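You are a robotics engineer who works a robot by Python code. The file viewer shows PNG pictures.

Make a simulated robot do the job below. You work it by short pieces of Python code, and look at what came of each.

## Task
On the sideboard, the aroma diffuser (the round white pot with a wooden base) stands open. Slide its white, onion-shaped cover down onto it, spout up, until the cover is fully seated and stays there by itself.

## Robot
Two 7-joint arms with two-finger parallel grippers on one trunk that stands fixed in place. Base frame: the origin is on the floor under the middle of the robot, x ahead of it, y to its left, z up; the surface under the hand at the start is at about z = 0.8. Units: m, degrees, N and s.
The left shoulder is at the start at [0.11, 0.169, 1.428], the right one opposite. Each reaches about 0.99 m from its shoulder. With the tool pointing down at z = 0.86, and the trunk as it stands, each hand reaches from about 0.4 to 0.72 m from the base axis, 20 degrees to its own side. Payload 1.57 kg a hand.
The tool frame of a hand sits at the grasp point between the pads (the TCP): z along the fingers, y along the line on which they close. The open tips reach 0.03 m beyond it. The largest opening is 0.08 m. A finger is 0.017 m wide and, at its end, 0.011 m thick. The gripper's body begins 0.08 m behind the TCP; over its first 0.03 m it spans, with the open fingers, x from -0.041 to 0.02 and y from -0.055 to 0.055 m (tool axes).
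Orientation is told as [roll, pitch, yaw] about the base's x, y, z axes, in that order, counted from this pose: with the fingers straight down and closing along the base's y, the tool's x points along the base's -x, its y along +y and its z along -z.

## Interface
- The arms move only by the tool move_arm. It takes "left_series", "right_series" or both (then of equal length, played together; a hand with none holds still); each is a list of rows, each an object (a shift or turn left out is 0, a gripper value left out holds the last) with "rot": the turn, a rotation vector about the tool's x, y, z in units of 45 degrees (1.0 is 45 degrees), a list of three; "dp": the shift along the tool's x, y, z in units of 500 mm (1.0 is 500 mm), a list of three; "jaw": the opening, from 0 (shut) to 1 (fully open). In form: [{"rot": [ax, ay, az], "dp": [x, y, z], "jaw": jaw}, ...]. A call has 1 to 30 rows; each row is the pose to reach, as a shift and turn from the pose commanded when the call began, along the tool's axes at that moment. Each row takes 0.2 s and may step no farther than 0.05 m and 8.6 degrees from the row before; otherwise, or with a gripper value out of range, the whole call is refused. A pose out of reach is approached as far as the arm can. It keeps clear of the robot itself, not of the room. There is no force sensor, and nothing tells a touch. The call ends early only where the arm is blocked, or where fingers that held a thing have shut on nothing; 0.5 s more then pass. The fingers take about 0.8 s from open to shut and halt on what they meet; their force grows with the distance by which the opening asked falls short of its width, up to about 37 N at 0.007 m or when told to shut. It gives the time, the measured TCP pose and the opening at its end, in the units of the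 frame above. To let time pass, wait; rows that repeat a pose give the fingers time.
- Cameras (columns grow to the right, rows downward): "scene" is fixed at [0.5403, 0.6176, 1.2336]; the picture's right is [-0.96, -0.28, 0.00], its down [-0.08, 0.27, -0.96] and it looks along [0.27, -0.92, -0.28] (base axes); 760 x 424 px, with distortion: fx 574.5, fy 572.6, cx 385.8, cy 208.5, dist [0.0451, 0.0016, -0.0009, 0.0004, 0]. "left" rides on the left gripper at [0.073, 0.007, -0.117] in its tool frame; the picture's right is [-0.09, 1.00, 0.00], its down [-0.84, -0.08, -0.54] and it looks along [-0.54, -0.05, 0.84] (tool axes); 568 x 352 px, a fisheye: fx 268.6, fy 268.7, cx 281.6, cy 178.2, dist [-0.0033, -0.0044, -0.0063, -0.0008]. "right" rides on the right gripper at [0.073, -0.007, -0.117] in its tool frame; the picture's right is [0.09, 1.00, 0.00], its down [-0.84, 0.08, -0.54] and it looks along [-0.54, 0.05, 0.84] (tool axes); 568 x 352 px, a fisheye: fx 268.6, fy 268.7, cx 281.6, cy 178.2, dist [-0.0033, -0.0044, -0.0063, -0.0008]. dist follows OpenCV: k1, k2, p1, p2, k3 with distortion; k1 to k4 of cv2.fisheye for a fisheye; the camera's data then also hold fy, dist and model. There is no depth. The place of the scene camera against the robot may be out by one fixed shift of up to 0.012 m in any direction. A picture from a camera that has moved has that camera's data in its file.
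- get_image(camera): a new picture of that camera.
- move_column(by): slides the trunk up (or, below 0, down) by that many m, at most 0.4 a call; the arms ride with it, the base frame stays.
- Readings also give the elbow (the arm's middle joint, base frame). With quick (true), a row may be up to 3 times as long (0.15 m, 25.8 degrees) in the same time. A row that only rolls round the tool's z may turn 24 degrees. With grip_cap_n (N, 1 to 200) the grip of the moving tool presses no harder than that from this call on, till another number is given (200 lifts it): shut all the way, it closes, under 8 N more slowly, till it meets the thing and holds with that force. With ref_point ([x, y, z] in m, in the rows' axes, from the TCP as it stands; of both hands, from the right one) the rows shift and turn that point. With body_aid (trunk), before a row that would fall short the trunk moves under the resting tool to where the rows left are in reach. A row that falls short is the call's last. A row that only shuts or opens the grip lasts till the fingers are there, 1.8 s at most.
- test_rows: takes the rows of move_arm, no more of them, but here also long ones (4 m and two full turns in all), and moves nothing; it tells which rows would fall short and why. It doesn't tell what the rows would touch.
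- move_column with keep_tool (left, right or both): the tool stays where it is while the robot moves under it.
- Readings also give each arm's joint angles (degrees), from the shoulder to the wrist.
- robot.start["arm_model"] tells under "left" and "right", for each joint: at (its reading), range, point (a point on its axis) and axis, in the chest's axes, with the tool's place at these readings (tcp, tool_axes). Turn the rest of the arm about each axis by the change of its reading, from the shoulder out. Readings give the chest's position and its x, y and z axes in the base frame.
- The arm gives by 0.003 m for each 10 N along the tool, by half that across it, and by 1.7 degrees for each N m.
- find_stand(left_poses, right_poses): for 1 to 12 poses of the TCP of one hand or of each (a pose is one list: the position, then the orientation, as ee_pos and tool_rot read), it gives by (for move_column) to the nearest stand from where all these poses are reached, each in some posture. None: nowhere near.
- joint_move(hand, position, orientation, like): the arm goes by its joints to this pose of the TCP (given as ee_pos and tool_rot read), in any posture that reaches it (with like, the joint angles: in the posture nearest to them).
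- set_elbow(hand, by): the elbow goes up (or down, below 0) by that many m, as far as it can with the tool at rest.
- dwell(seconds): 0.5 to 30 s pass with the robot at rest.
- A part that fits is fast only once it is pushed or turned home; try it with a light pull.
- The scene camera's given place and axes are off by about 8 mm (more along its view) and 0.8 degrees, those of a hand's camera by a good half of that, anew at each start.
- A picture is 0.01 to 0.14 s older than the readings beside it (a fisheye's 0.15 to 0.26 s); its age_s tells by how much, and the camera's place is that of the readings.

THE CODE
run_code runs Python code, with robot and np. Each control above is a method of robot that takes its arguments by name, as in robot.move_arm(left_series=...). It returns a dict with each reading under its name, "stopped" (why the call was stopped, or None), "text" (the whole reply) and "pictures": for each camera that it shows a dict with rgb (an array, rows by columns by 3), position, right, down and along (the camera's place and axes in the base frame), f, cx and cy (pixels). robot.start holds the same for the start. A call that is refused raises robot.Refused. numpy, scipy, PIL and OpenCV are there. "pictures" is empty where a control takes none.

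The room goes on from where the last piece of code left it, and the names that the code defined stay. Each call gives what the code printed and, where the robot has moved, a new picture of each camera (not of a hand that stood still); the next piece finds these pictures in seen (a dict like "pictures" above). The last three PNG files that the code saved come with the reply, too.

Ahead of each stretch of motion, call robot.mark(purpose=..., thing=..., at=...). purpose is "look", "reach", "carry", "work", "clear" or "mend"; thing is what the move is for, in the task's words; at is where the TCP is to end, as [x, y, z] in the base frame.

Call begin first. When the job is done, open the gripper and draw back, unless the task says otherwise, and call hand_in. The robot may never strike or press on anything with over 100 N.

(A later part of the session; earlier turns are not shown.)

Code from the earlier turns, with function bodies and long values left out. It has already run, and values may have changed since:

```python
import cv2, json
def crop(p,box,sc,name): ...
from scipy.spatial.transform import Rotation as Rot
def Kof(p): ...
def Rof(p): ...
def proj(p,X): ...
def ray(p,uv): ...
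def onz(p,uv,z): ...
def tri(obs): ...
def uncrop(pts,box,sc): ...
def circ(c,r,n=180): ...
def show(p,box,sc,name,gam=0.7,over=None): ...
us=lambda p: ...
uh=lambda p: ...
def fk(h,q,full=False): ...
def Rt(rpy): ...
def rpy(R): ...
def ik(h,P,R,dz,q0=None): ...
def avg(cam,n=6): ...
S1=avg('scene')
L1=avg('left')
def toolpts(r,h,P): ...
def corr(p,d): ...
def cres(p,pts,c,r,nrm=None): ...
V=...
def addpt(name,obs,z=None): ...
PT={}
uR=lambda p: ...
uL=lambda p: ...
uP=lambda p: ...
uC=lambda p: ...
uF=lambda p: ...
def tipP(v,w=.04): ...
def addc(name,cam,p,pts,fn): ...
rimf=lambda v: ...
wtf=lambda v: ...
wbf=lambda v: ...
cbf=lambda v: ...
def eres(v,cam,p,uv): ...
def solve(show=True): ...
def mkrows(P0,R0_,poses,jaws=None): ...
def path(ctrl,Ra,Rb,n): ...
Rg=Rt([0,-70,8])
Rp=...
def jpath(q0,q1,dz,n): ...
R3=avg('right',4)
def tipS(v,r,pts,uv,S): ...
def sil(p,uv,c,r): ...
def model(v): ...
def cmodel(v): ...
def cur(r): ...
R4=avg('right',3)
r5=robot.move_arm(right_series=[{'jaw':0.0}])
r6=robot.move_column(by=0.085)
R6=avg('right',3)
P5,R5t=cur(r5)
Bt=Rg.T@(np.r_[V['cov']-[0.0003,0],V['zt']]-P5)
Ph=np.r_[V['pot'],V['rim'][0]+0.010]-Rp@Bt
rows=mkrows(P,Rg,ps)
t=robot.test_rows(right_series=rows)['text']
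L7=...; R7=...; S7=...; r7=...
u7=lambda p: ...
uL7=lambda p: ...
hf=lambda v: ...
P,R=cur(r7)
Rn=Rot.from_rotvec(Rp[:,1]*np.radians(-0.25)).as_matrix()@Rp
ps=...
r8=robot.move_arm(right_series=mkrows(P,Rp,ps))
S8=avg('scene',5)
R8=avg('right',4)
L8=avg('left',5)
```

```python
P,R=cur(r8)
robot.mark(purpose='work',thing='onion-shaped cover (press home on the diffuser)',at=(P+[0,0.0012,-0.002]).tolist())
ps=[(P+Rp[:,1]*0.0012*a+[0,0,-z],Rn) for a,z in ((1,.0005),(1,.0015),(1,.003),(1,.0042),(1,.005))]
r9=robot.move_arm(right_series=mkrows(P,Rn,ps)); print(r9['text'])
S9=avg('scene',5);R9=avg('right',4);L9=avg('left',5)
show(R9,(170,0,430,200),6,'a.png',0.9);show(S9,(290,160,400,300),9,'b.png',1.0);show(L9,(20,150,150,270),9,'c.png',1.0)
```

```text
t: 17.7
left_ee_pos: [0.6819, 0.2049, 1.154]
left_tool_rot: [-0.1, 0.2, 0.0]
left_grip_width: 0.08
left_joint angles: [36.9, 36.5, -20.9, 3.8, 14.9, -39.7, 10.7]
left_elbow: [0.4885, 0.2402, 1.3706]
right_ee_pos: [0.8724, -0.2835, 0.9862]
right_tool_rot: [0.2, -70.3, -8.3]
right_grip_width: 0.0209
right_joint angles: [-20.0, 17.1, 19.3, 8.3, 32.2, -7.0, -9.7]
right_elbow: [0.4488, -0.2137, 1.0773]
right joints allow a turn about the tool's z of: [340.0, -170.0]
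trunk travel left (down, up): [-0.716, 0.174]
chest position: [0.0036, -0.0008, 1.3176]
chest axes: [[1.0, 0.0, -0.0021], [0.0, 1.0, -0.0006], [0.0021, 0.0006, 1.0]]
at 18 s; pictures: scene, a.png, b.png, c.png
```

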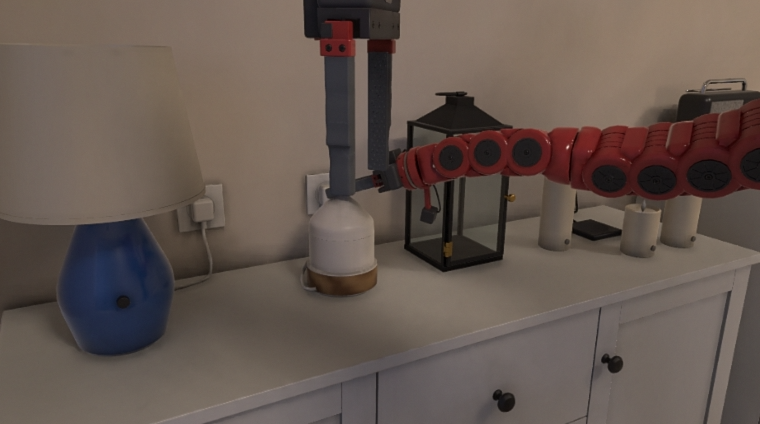

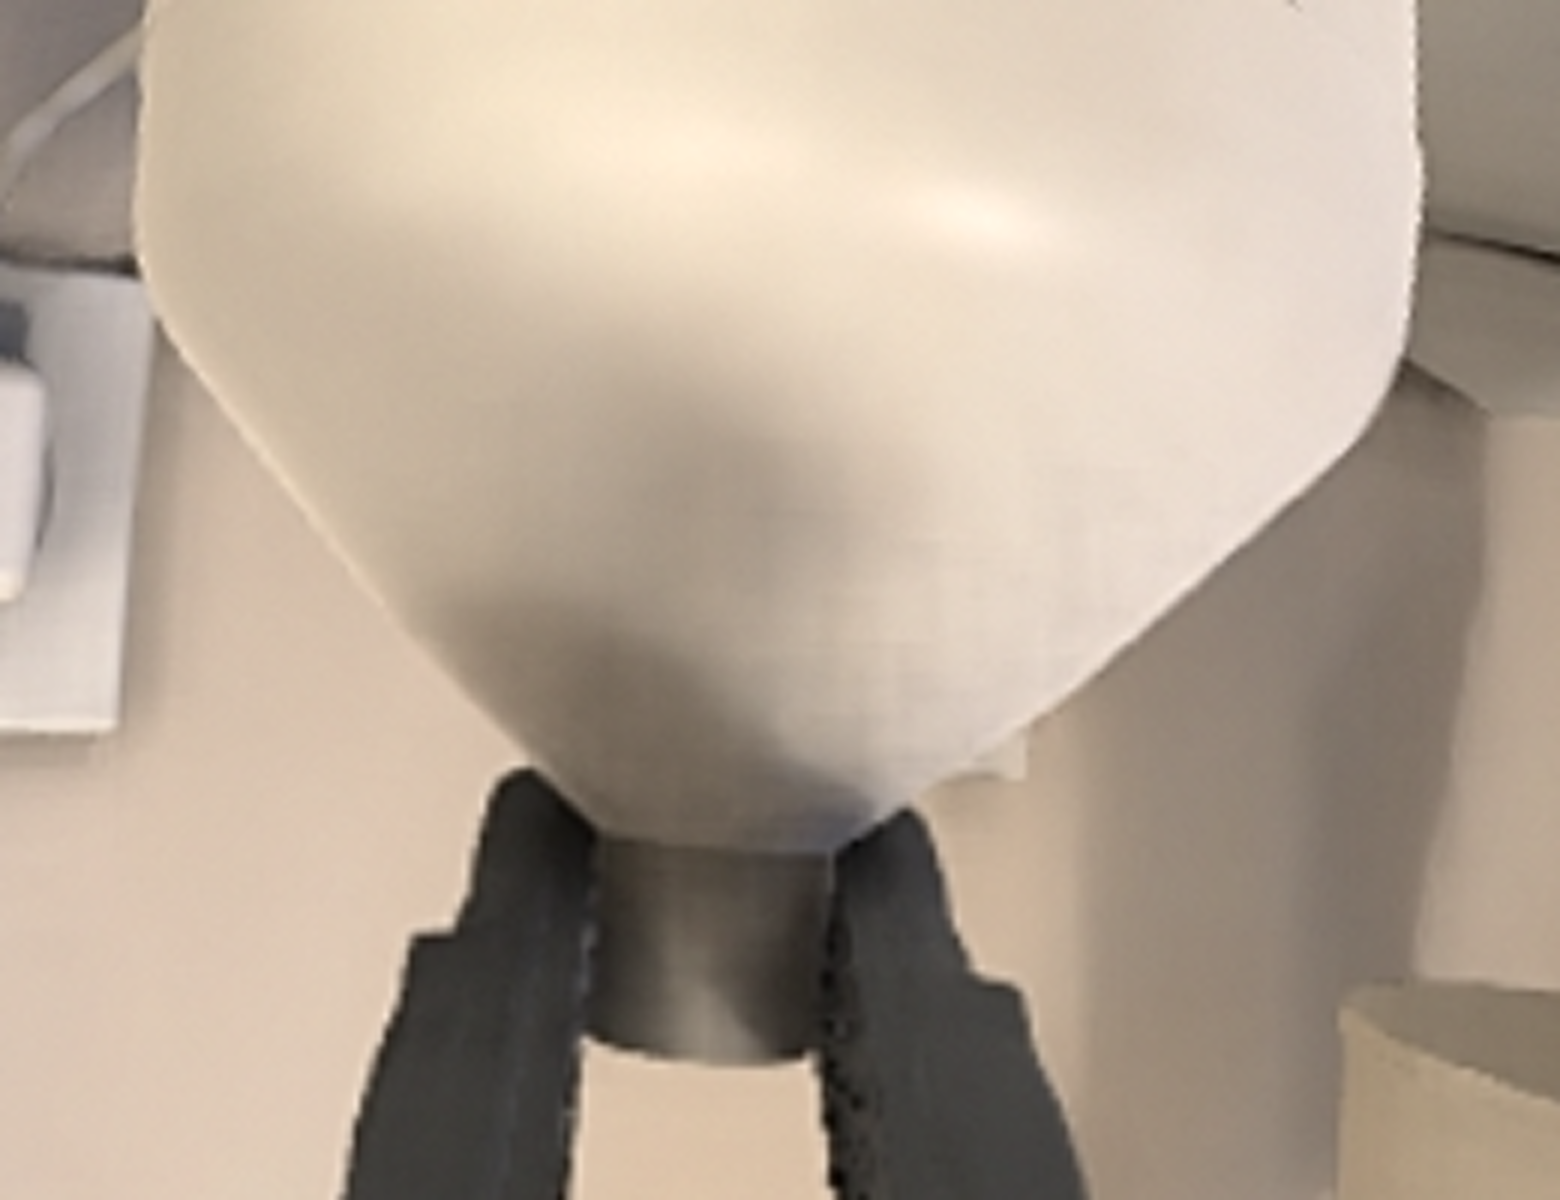

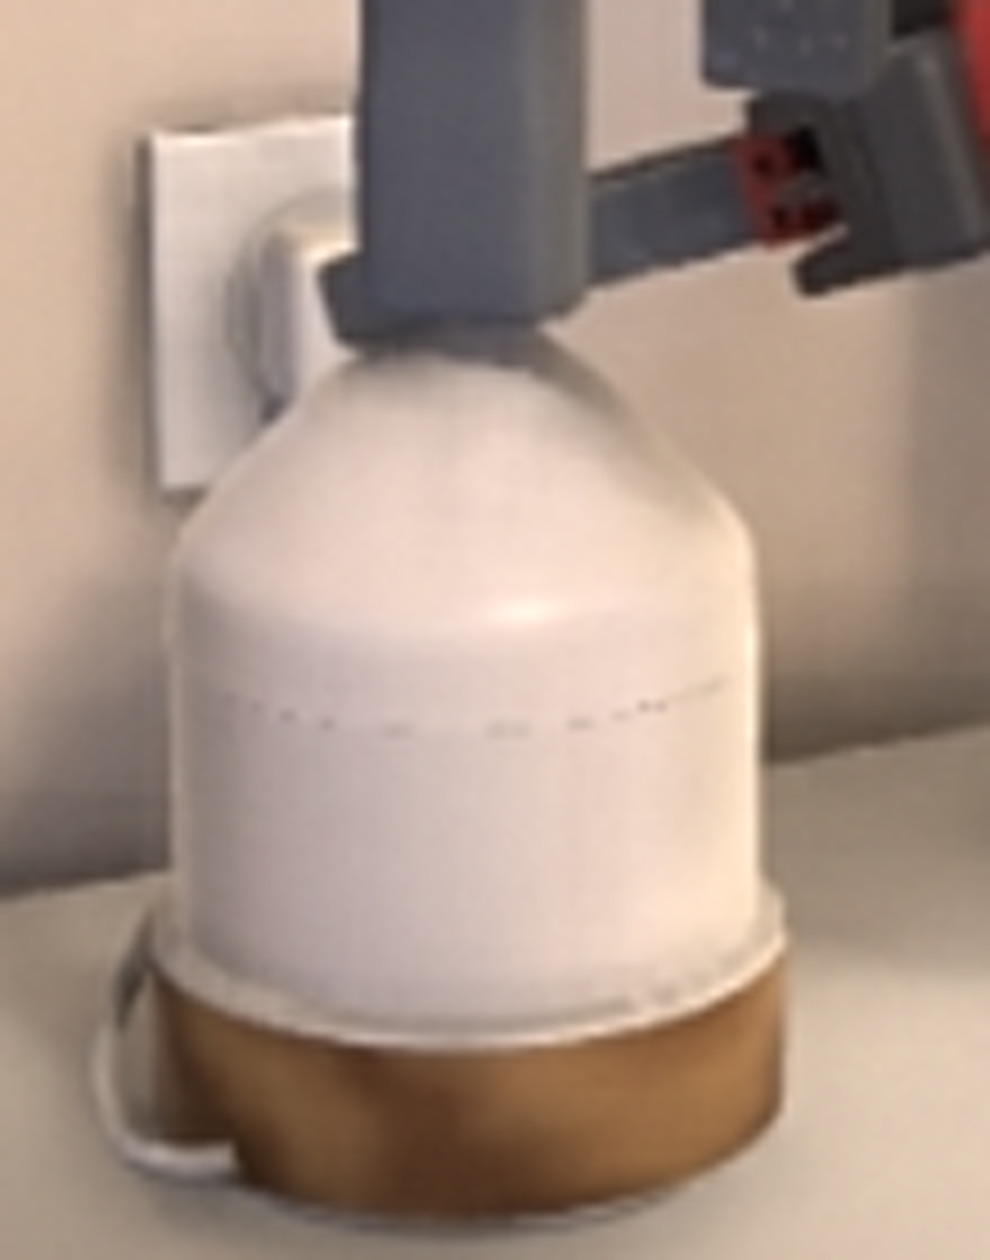

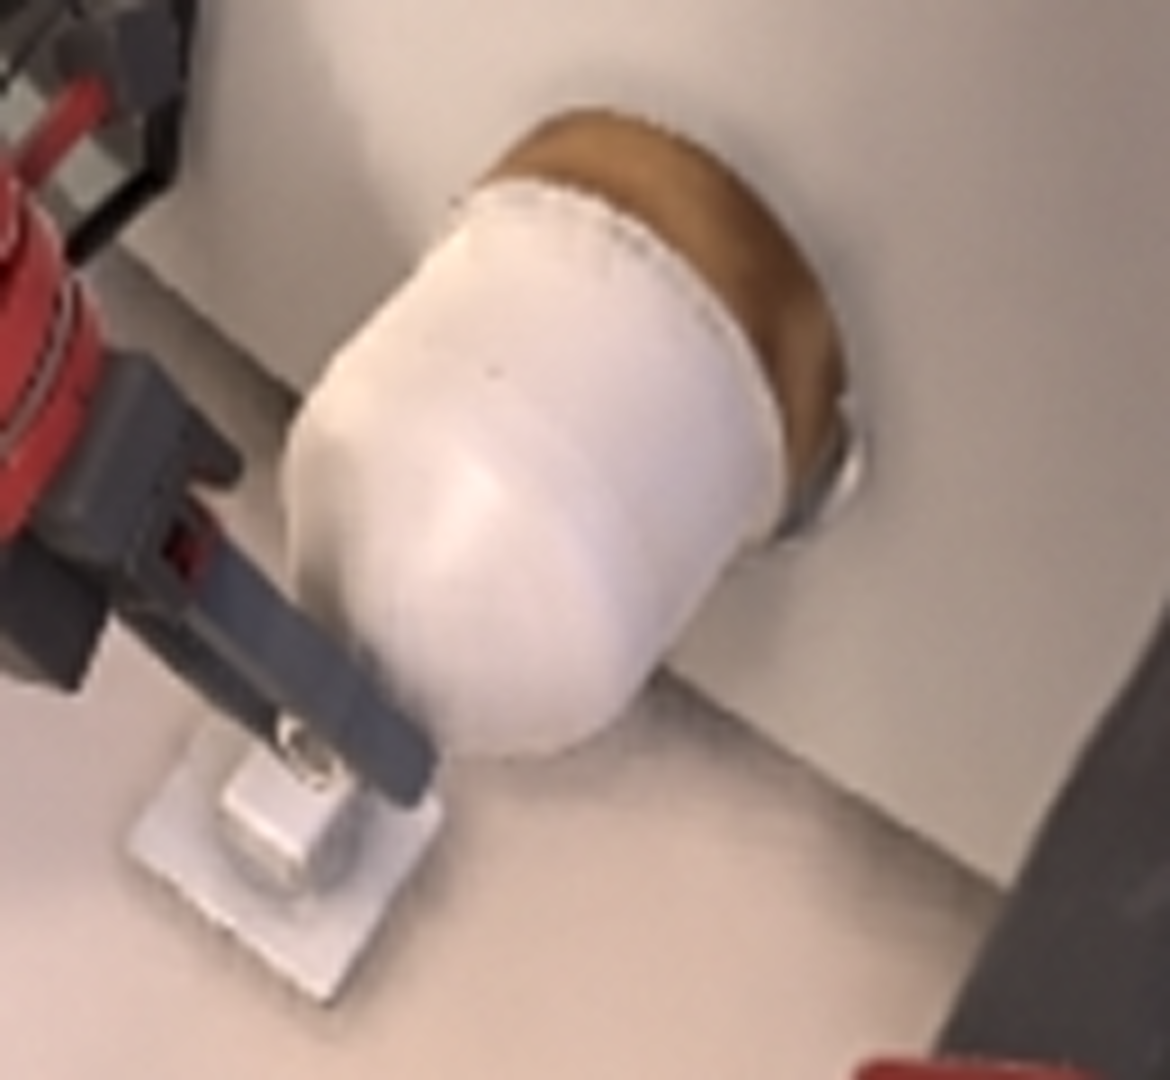

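```python
P,R=cur(r9)
robot.mark(purpose='work',thing='onion-shaped cover (light pull to check the fit)',at=(P+[0,0,0.002]).tolist())
ps=[(P+[0,0,z],Rn) for z in (.002,.004,.0055,.0066)]
r10=robot.move_arm(right_series=mkrows(P,Rn,ps)); print(r10['text'])
S10=avg('scene',5);R10=avg('right',4);L10=avg('left',5)
show(R10,(170,0,430,200),6,'a.png',0.9);show(S10,(290,160,400,300),9,'b.png',1.0);show(L10,(20,150,150,270),9,'c.png',1.0)
```

```text
t: 18.7
left_ee_pos: [0.6832, 0.2041, 1.1534]
left_tool_rot: [0.0, 0.3, 0.0]
left_grip_width: 0.08
left_joint angles: [37.0, 36.5, -21.0, 3.9, 14.9, -39.8, 10.8]
left_elbow: [0.4885, 0.2402, 1.3706]
right_ee_pos: [0.8744, -0.2837, 0.9851]
right_tool_rot: [0.2, -70.1, -8.3]
right_grip_width: 0.0209
right_joint angles: [-20.6, 17.0, 19.8, 8.4, 32.2, -7.2, -9.0]
right_elbow: [0.4492, -0.2122, 1.077]
right joints allow a turn about the tool's z of: [340.0, -170.0]
trunk travel left (down, up): [-0.716, 0.174]
chest position: [0.0044, -0.0006, 1.317]
chest axes: [[1.0, 0.0001, -0.0037], [-0.0001, 1.0, -0.0001], [0.0037, 0.0001, 1.0]]
at 19 s; pictures: scene, a.png, b.png, c.png
```

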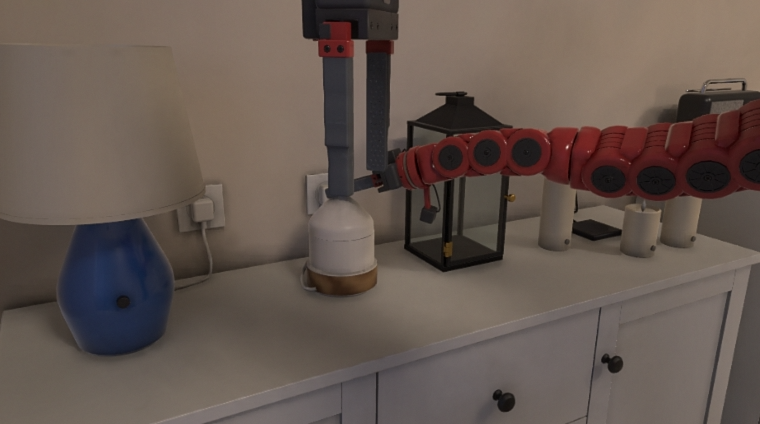

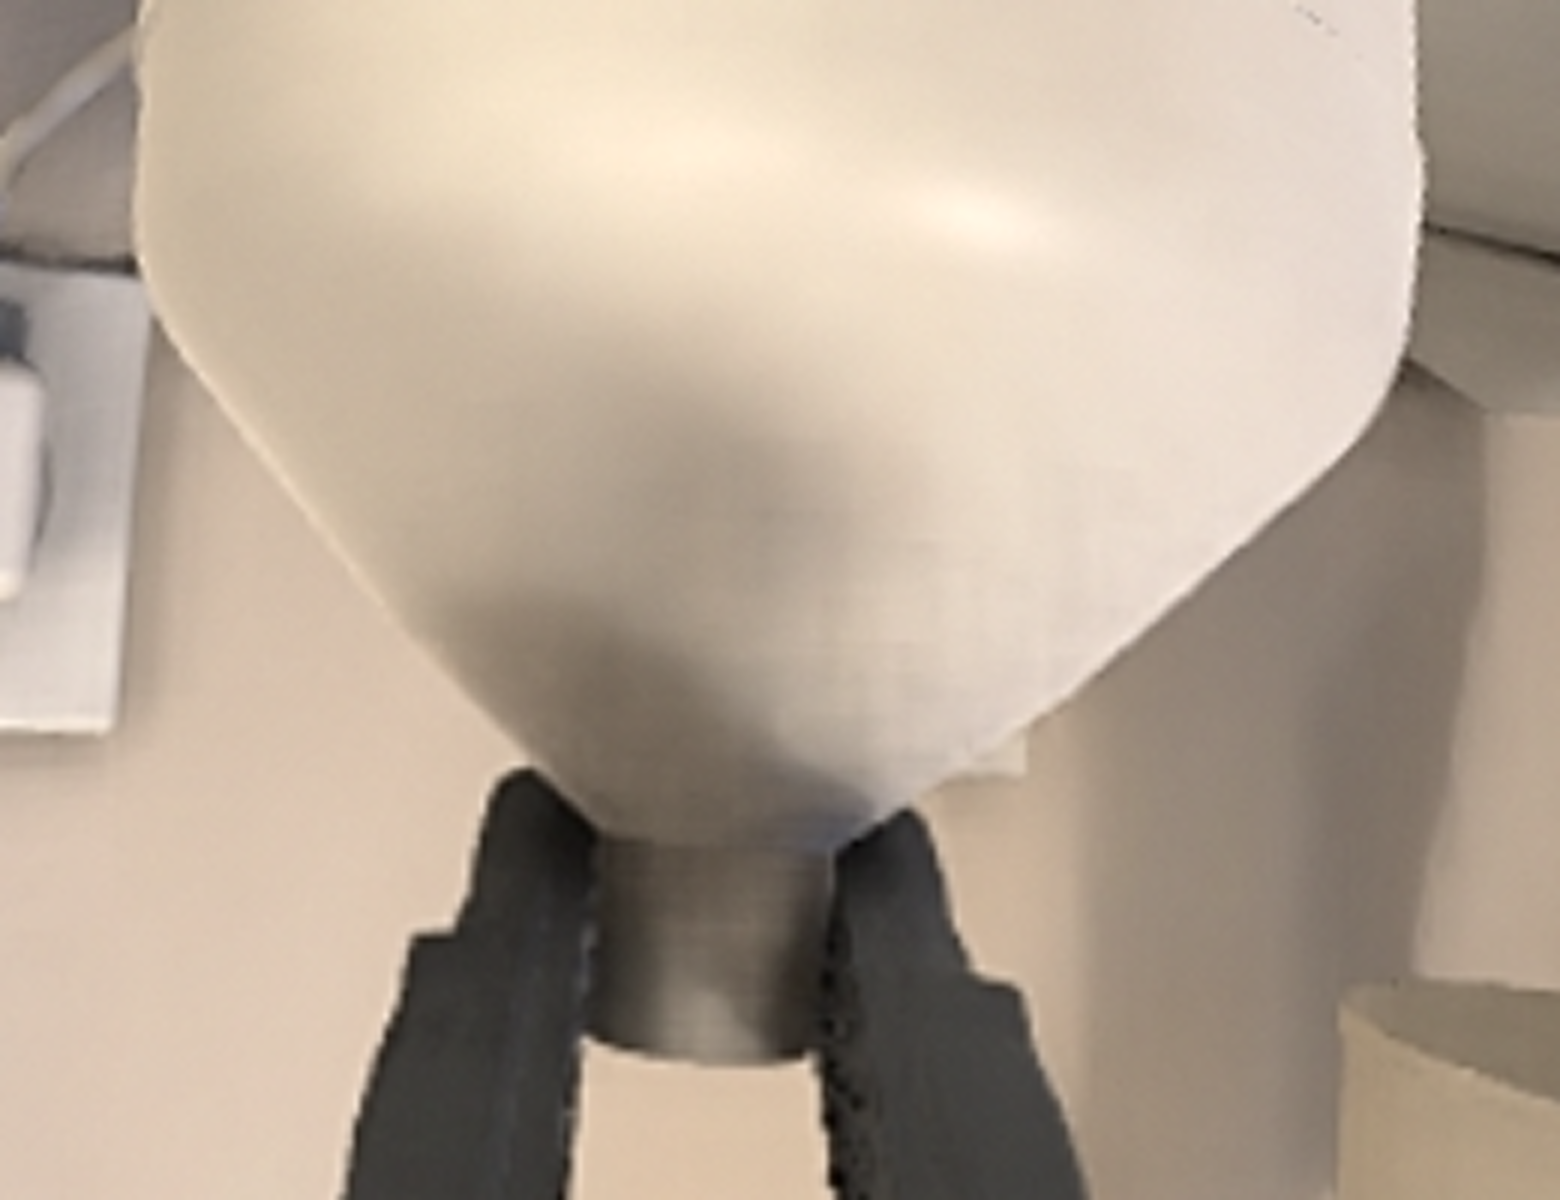

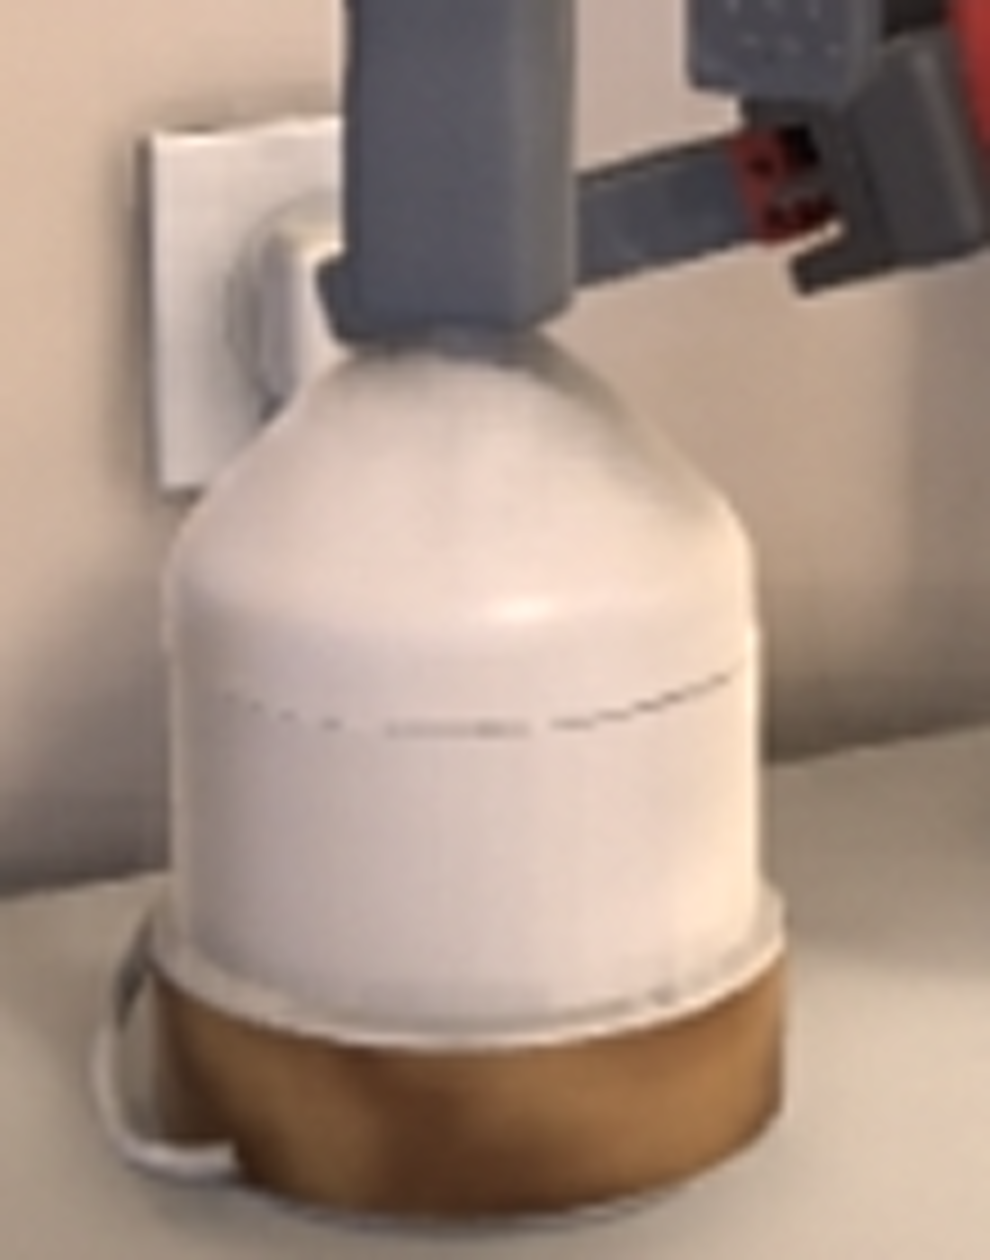

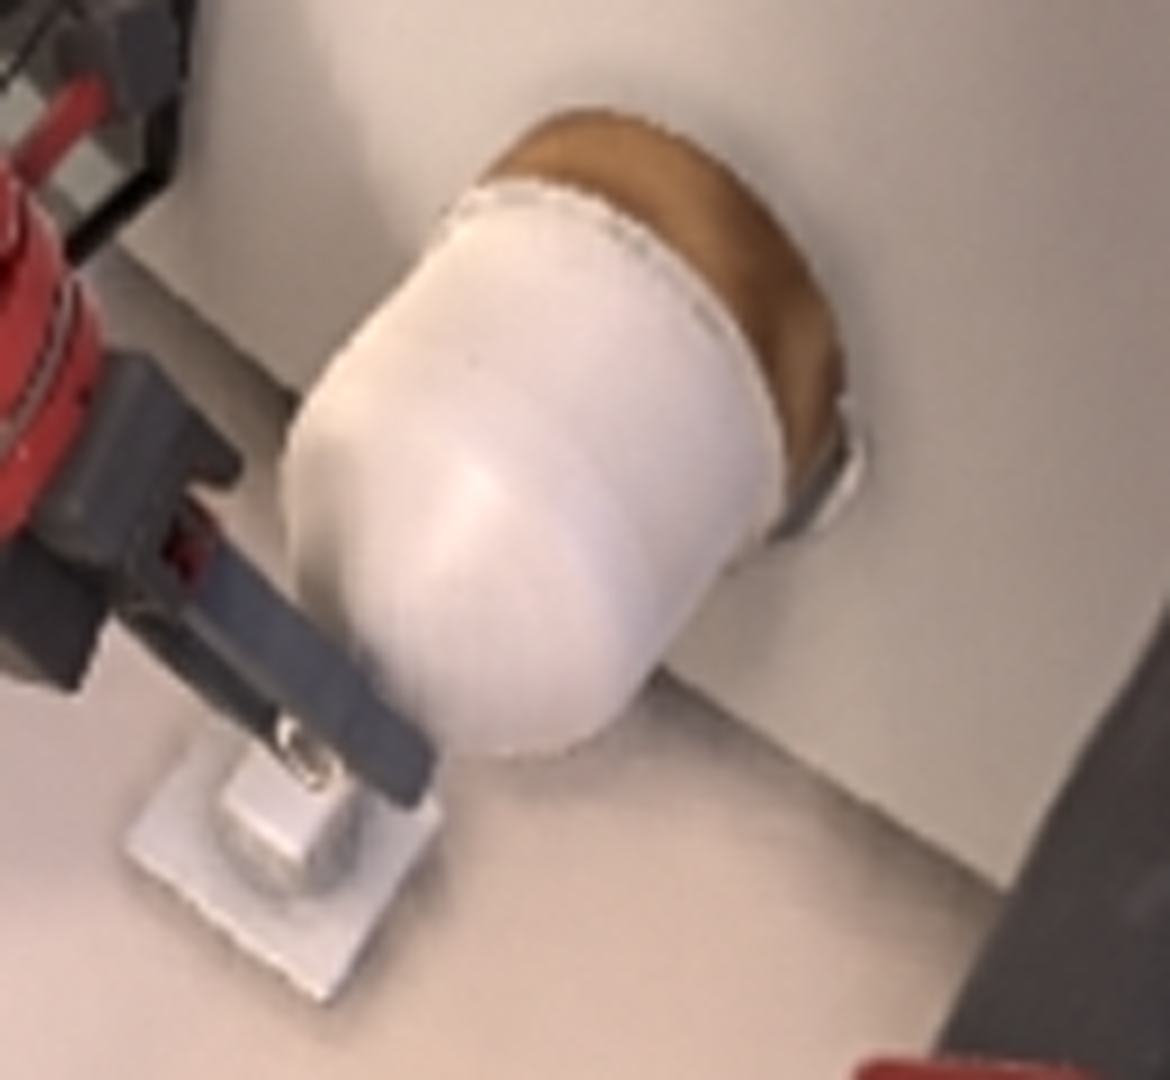

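```python
P,R=cur(r10)
ps=[(P+[-0.0005*a,0,z],Rn) for a,z in ((.5,.001),(1,.002),(1,.003))]
r11=robot.move_arm(right_series=mkrows(P,Rn,ps)); print(r11['text'])
S11=avg('scene',5);R11=avg('right',4);L11=avg('left',5)
show(R11,(170,0,430,200),6,'a.png',0.9);show(S11,(290,160,400,300),9,'b.png',1.0);show(L11,(20,150,150,270),9,'c.png',1.0)
```

```text
t: 19.7
left_ee_pos: [0.683, 0.204, 1.1536]
left_tool_rot: [-0.1, 0.2, 0.0]
left_grip_width: 0.08
left_joint angles: [37.1, 36.5, -21.0, 3.9, 14.9, -39.8, 10.9]
left_elbow: [0.4885, 0.2402, 1.3706]
right_ee_pos: [0.8721, -0.2849, 0.9894]
right_tool_rot: [0.1, -70.2, -8.3]
right_grip_width: 0.0209
right_joint angles: [-21.0, 16.9, 20.3, 8.7, 32.3, -7.5, -8.3]
right_elbow: [0.4475, -0.2176, 1.0741]
right joints allow a turn about the tool's z of: [340.0, -170.0]
trunk travel left (down, up): [-0.716, 0.174]
chest position: [0.0042, -0.0006, 1.3171]
chest axes: [[1.0, 0.0, -0.0036], [0.0, 1.0, -0.0001], [0.0036, 0.0001, 1.0]]
at 20 s; pictures: scene, right, a.png, b.png, c.png
```

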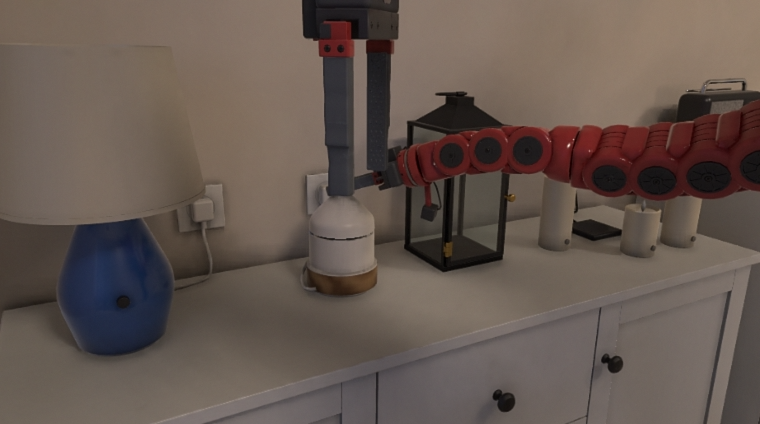

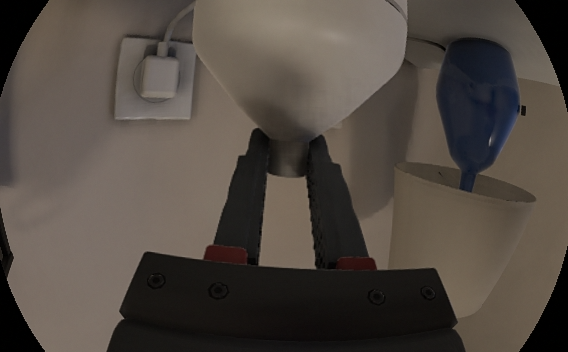

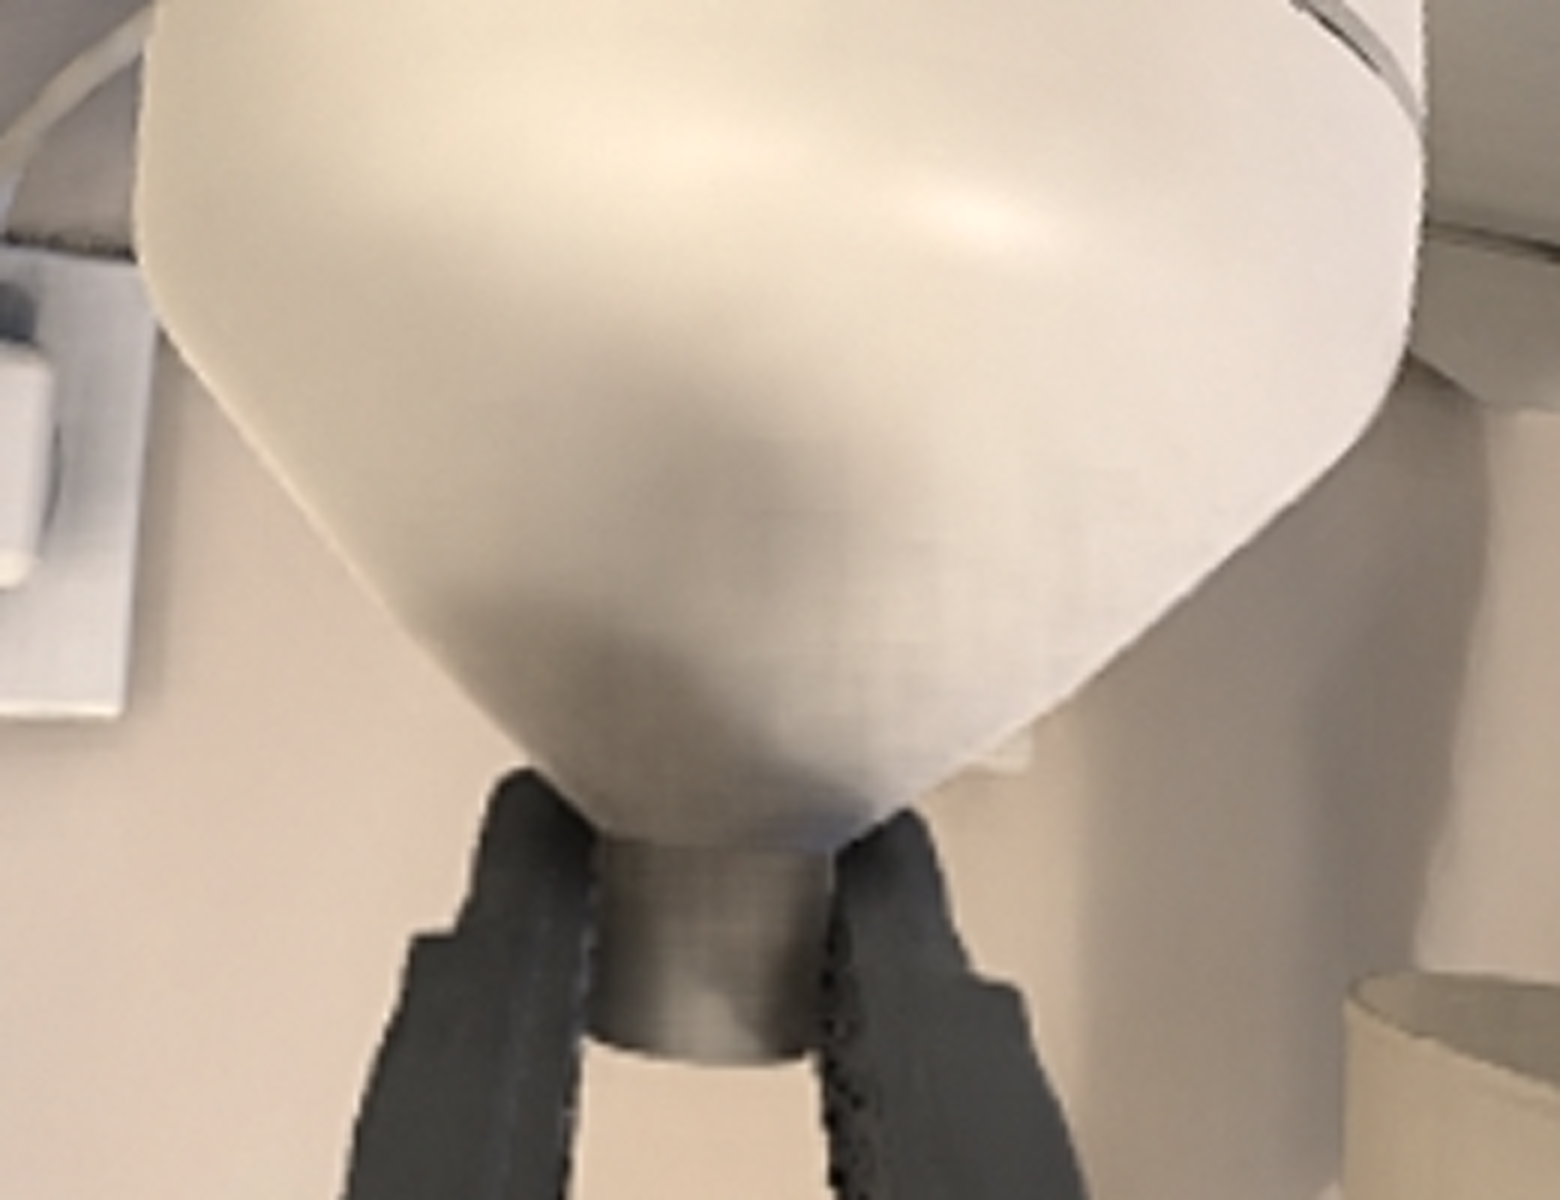

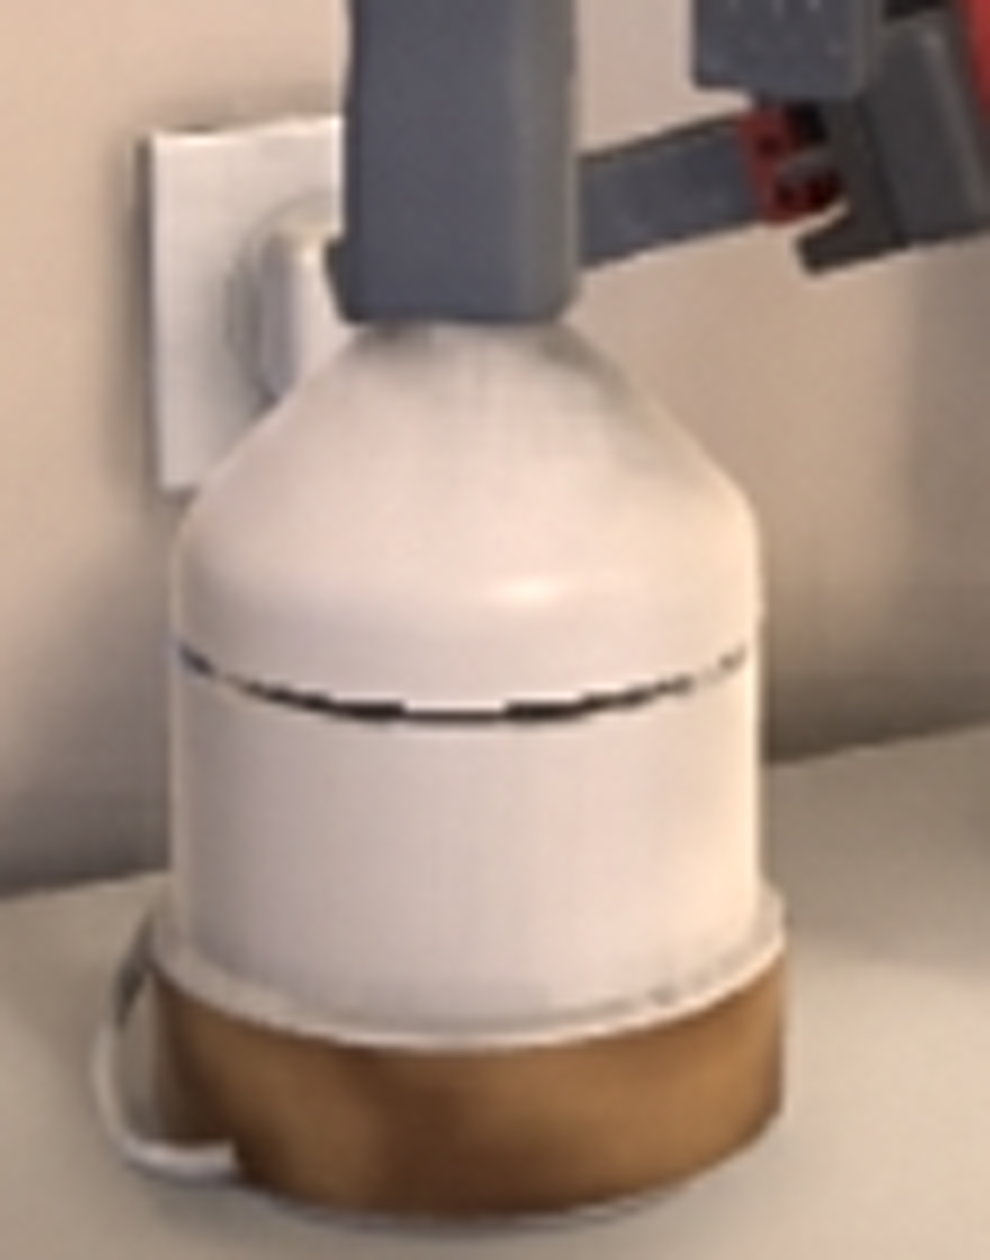

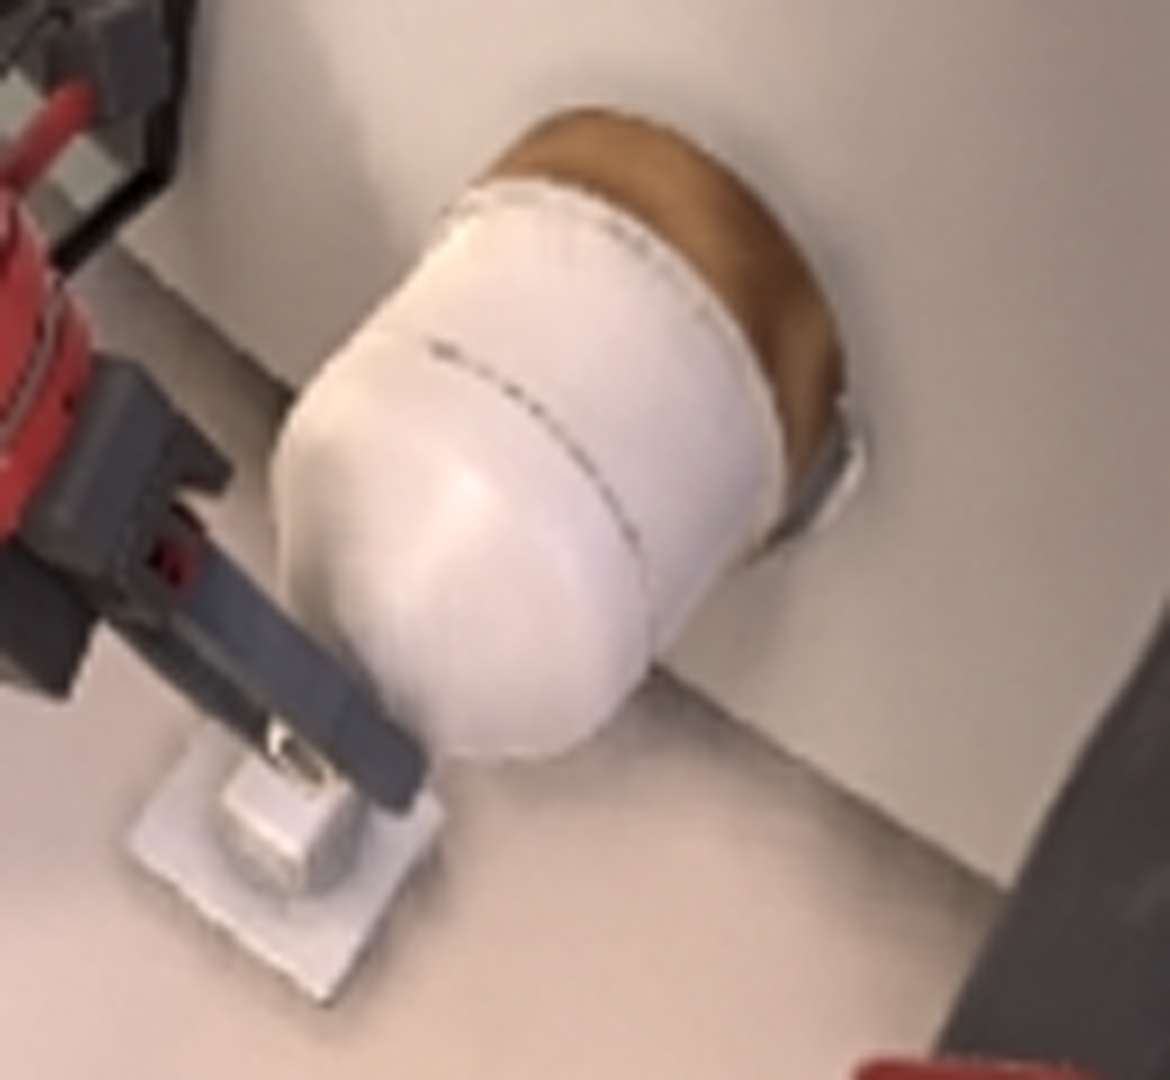

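```python
def shift(a,b,box):
    g=lambda p:cv2.GaussianBlur(np.asarray(p['rgb'],np.float32).mean(2),(0,0),0.8)[box[1]:box[3],box[0]:box[2]]
    W=np.eye(2,3,dtype=np.float32)
    _,W=cv2.findTransformECC(g(a),g(b),W,cv2.MOTION_TRANSLATION,(3,200,1e-7),None,1); return W[:,2].round(2)
for n,Sx,Rx,r in (('7',S7,R7,r7),('9',S9,R9,r9),('10',S10,R10,r10),('11',S11,R11,r11)):
    print(n,'left hand',shift(S8,Sx,(295,2,410,85)),'right hand',shift(S8,Sx,(392,135,500,190)),'pot',shift(S8,Sx,(298,258,384,300)),'cover',shift(S8,Sx,(345,203,380,228)) if n!='7' else '', 'cover in hand',shift(R8,Rx,(255,130,320,185)))
```

```text
7 left hand [0.08 0.07] right hand [  0.72 -12.47] pot [-0.02 -0.02] cover  cover in hand [0.1  0.02]
9 left hand [ 1.31 -0.69] right hand [-0.08  0.42] pot [0.01 0.02] cover [-0.21  0.2 ] cover in hand [0.   0.01]
10 left hand [-0.19  0.13] right hand [-0.26  0.18] pot [-0.02 -0.01] cover [-0.52 -0.11] cover in hand [0.13 0.08]
11 left hand [ 0.09 -0.14] right hand [ 0.24 -1.97] pot [-0.01 -0.03] cover [ 0.89 -2.14] cover in hand [0.12 0.05]
at 20 s; pictures: none, as the robot has not moved
```

```python
P,R=cur(r11)
robot.mark(purpose='work',thing='onion-shaped cover (lift clear and press home again)',at=[0.873,-0.2838,0.985])
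o=Rp[:,1]*0.0006+np.array([0.0004,0,0])
zs=[.003,.008,.013,.016,.016,.013,.009,.005,.002,-.001,-.003,-.005,-.007,-.009,-.0103,-.011]
ps=[(P+o*min(1,(i+1)/4)+[0,0,z],Rn) for i,z in enumerate(zs)]
r12=robot.move_arm(right_series=mkrows(P,Rn,ps)); print(r12['text'])
S12=avg('scene',5);R12=avg('right',4);L12=avg('left',5)
def rep(Sx): print('left hand',shift(S8,Sx,(295,2,410,85)),'right hand',shift(S8,Sx,(392,135,500,190)),'pot',shift(S8,Sx,(298,258,384,300)),'cover',shift(S8,Sx,(345,203,380,228)))
rep(S12)
show(R12,(170,0,430,200),6,'a.png',0.9);show(S12,(290,160,400,300),9,'b.png',1.0);show(L12,(20,150,150,270),9,'c.png',1.0)
```

```text
t: 22.9
left_ee_pos: [0.6816, 0.2033, 1.1539]
left_tool_rot: [-0.1, 0.2, 0.0]
left_grip_width: 0.08
left_joint angles: [36.9, 36.5, -20.9, 3.8, 14.9, -39.8, 10.7]
left_elbow: [0.4885, 0.2402, 1.3706]
right_ee_pos: [0.8731, -0.2824, 0.9852]
right_tool_rot: [0.2, -70.3, -8.3]
right_grip_width: 0.0209
right_joint angles: [-20.0, 17.1, 19.3, 8.3, 31.8, -7.0, -9.3]
right_elbow: [0.4487, -0.2141, 1.0762]
right joints allow a turn about the tool's z of: [340.0, -170.0]
trunk travel left (down, up): [-0.716, 0.174]
chest position: [0.0032, 0.0004, 1.3172]
chest axes: [[1.0, 0.0, -0.0022], [0.0, 1.0, -0.0006], [0.0022, 0.0006, 1.0]]
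left hand [ 1.26 -0.73] right hand [-0.2   0.73] pot [-0.12  0.01] cover [-0.31  0.32]
at 23 s; pictures: scene, right, a.png, b.png, c.png
```

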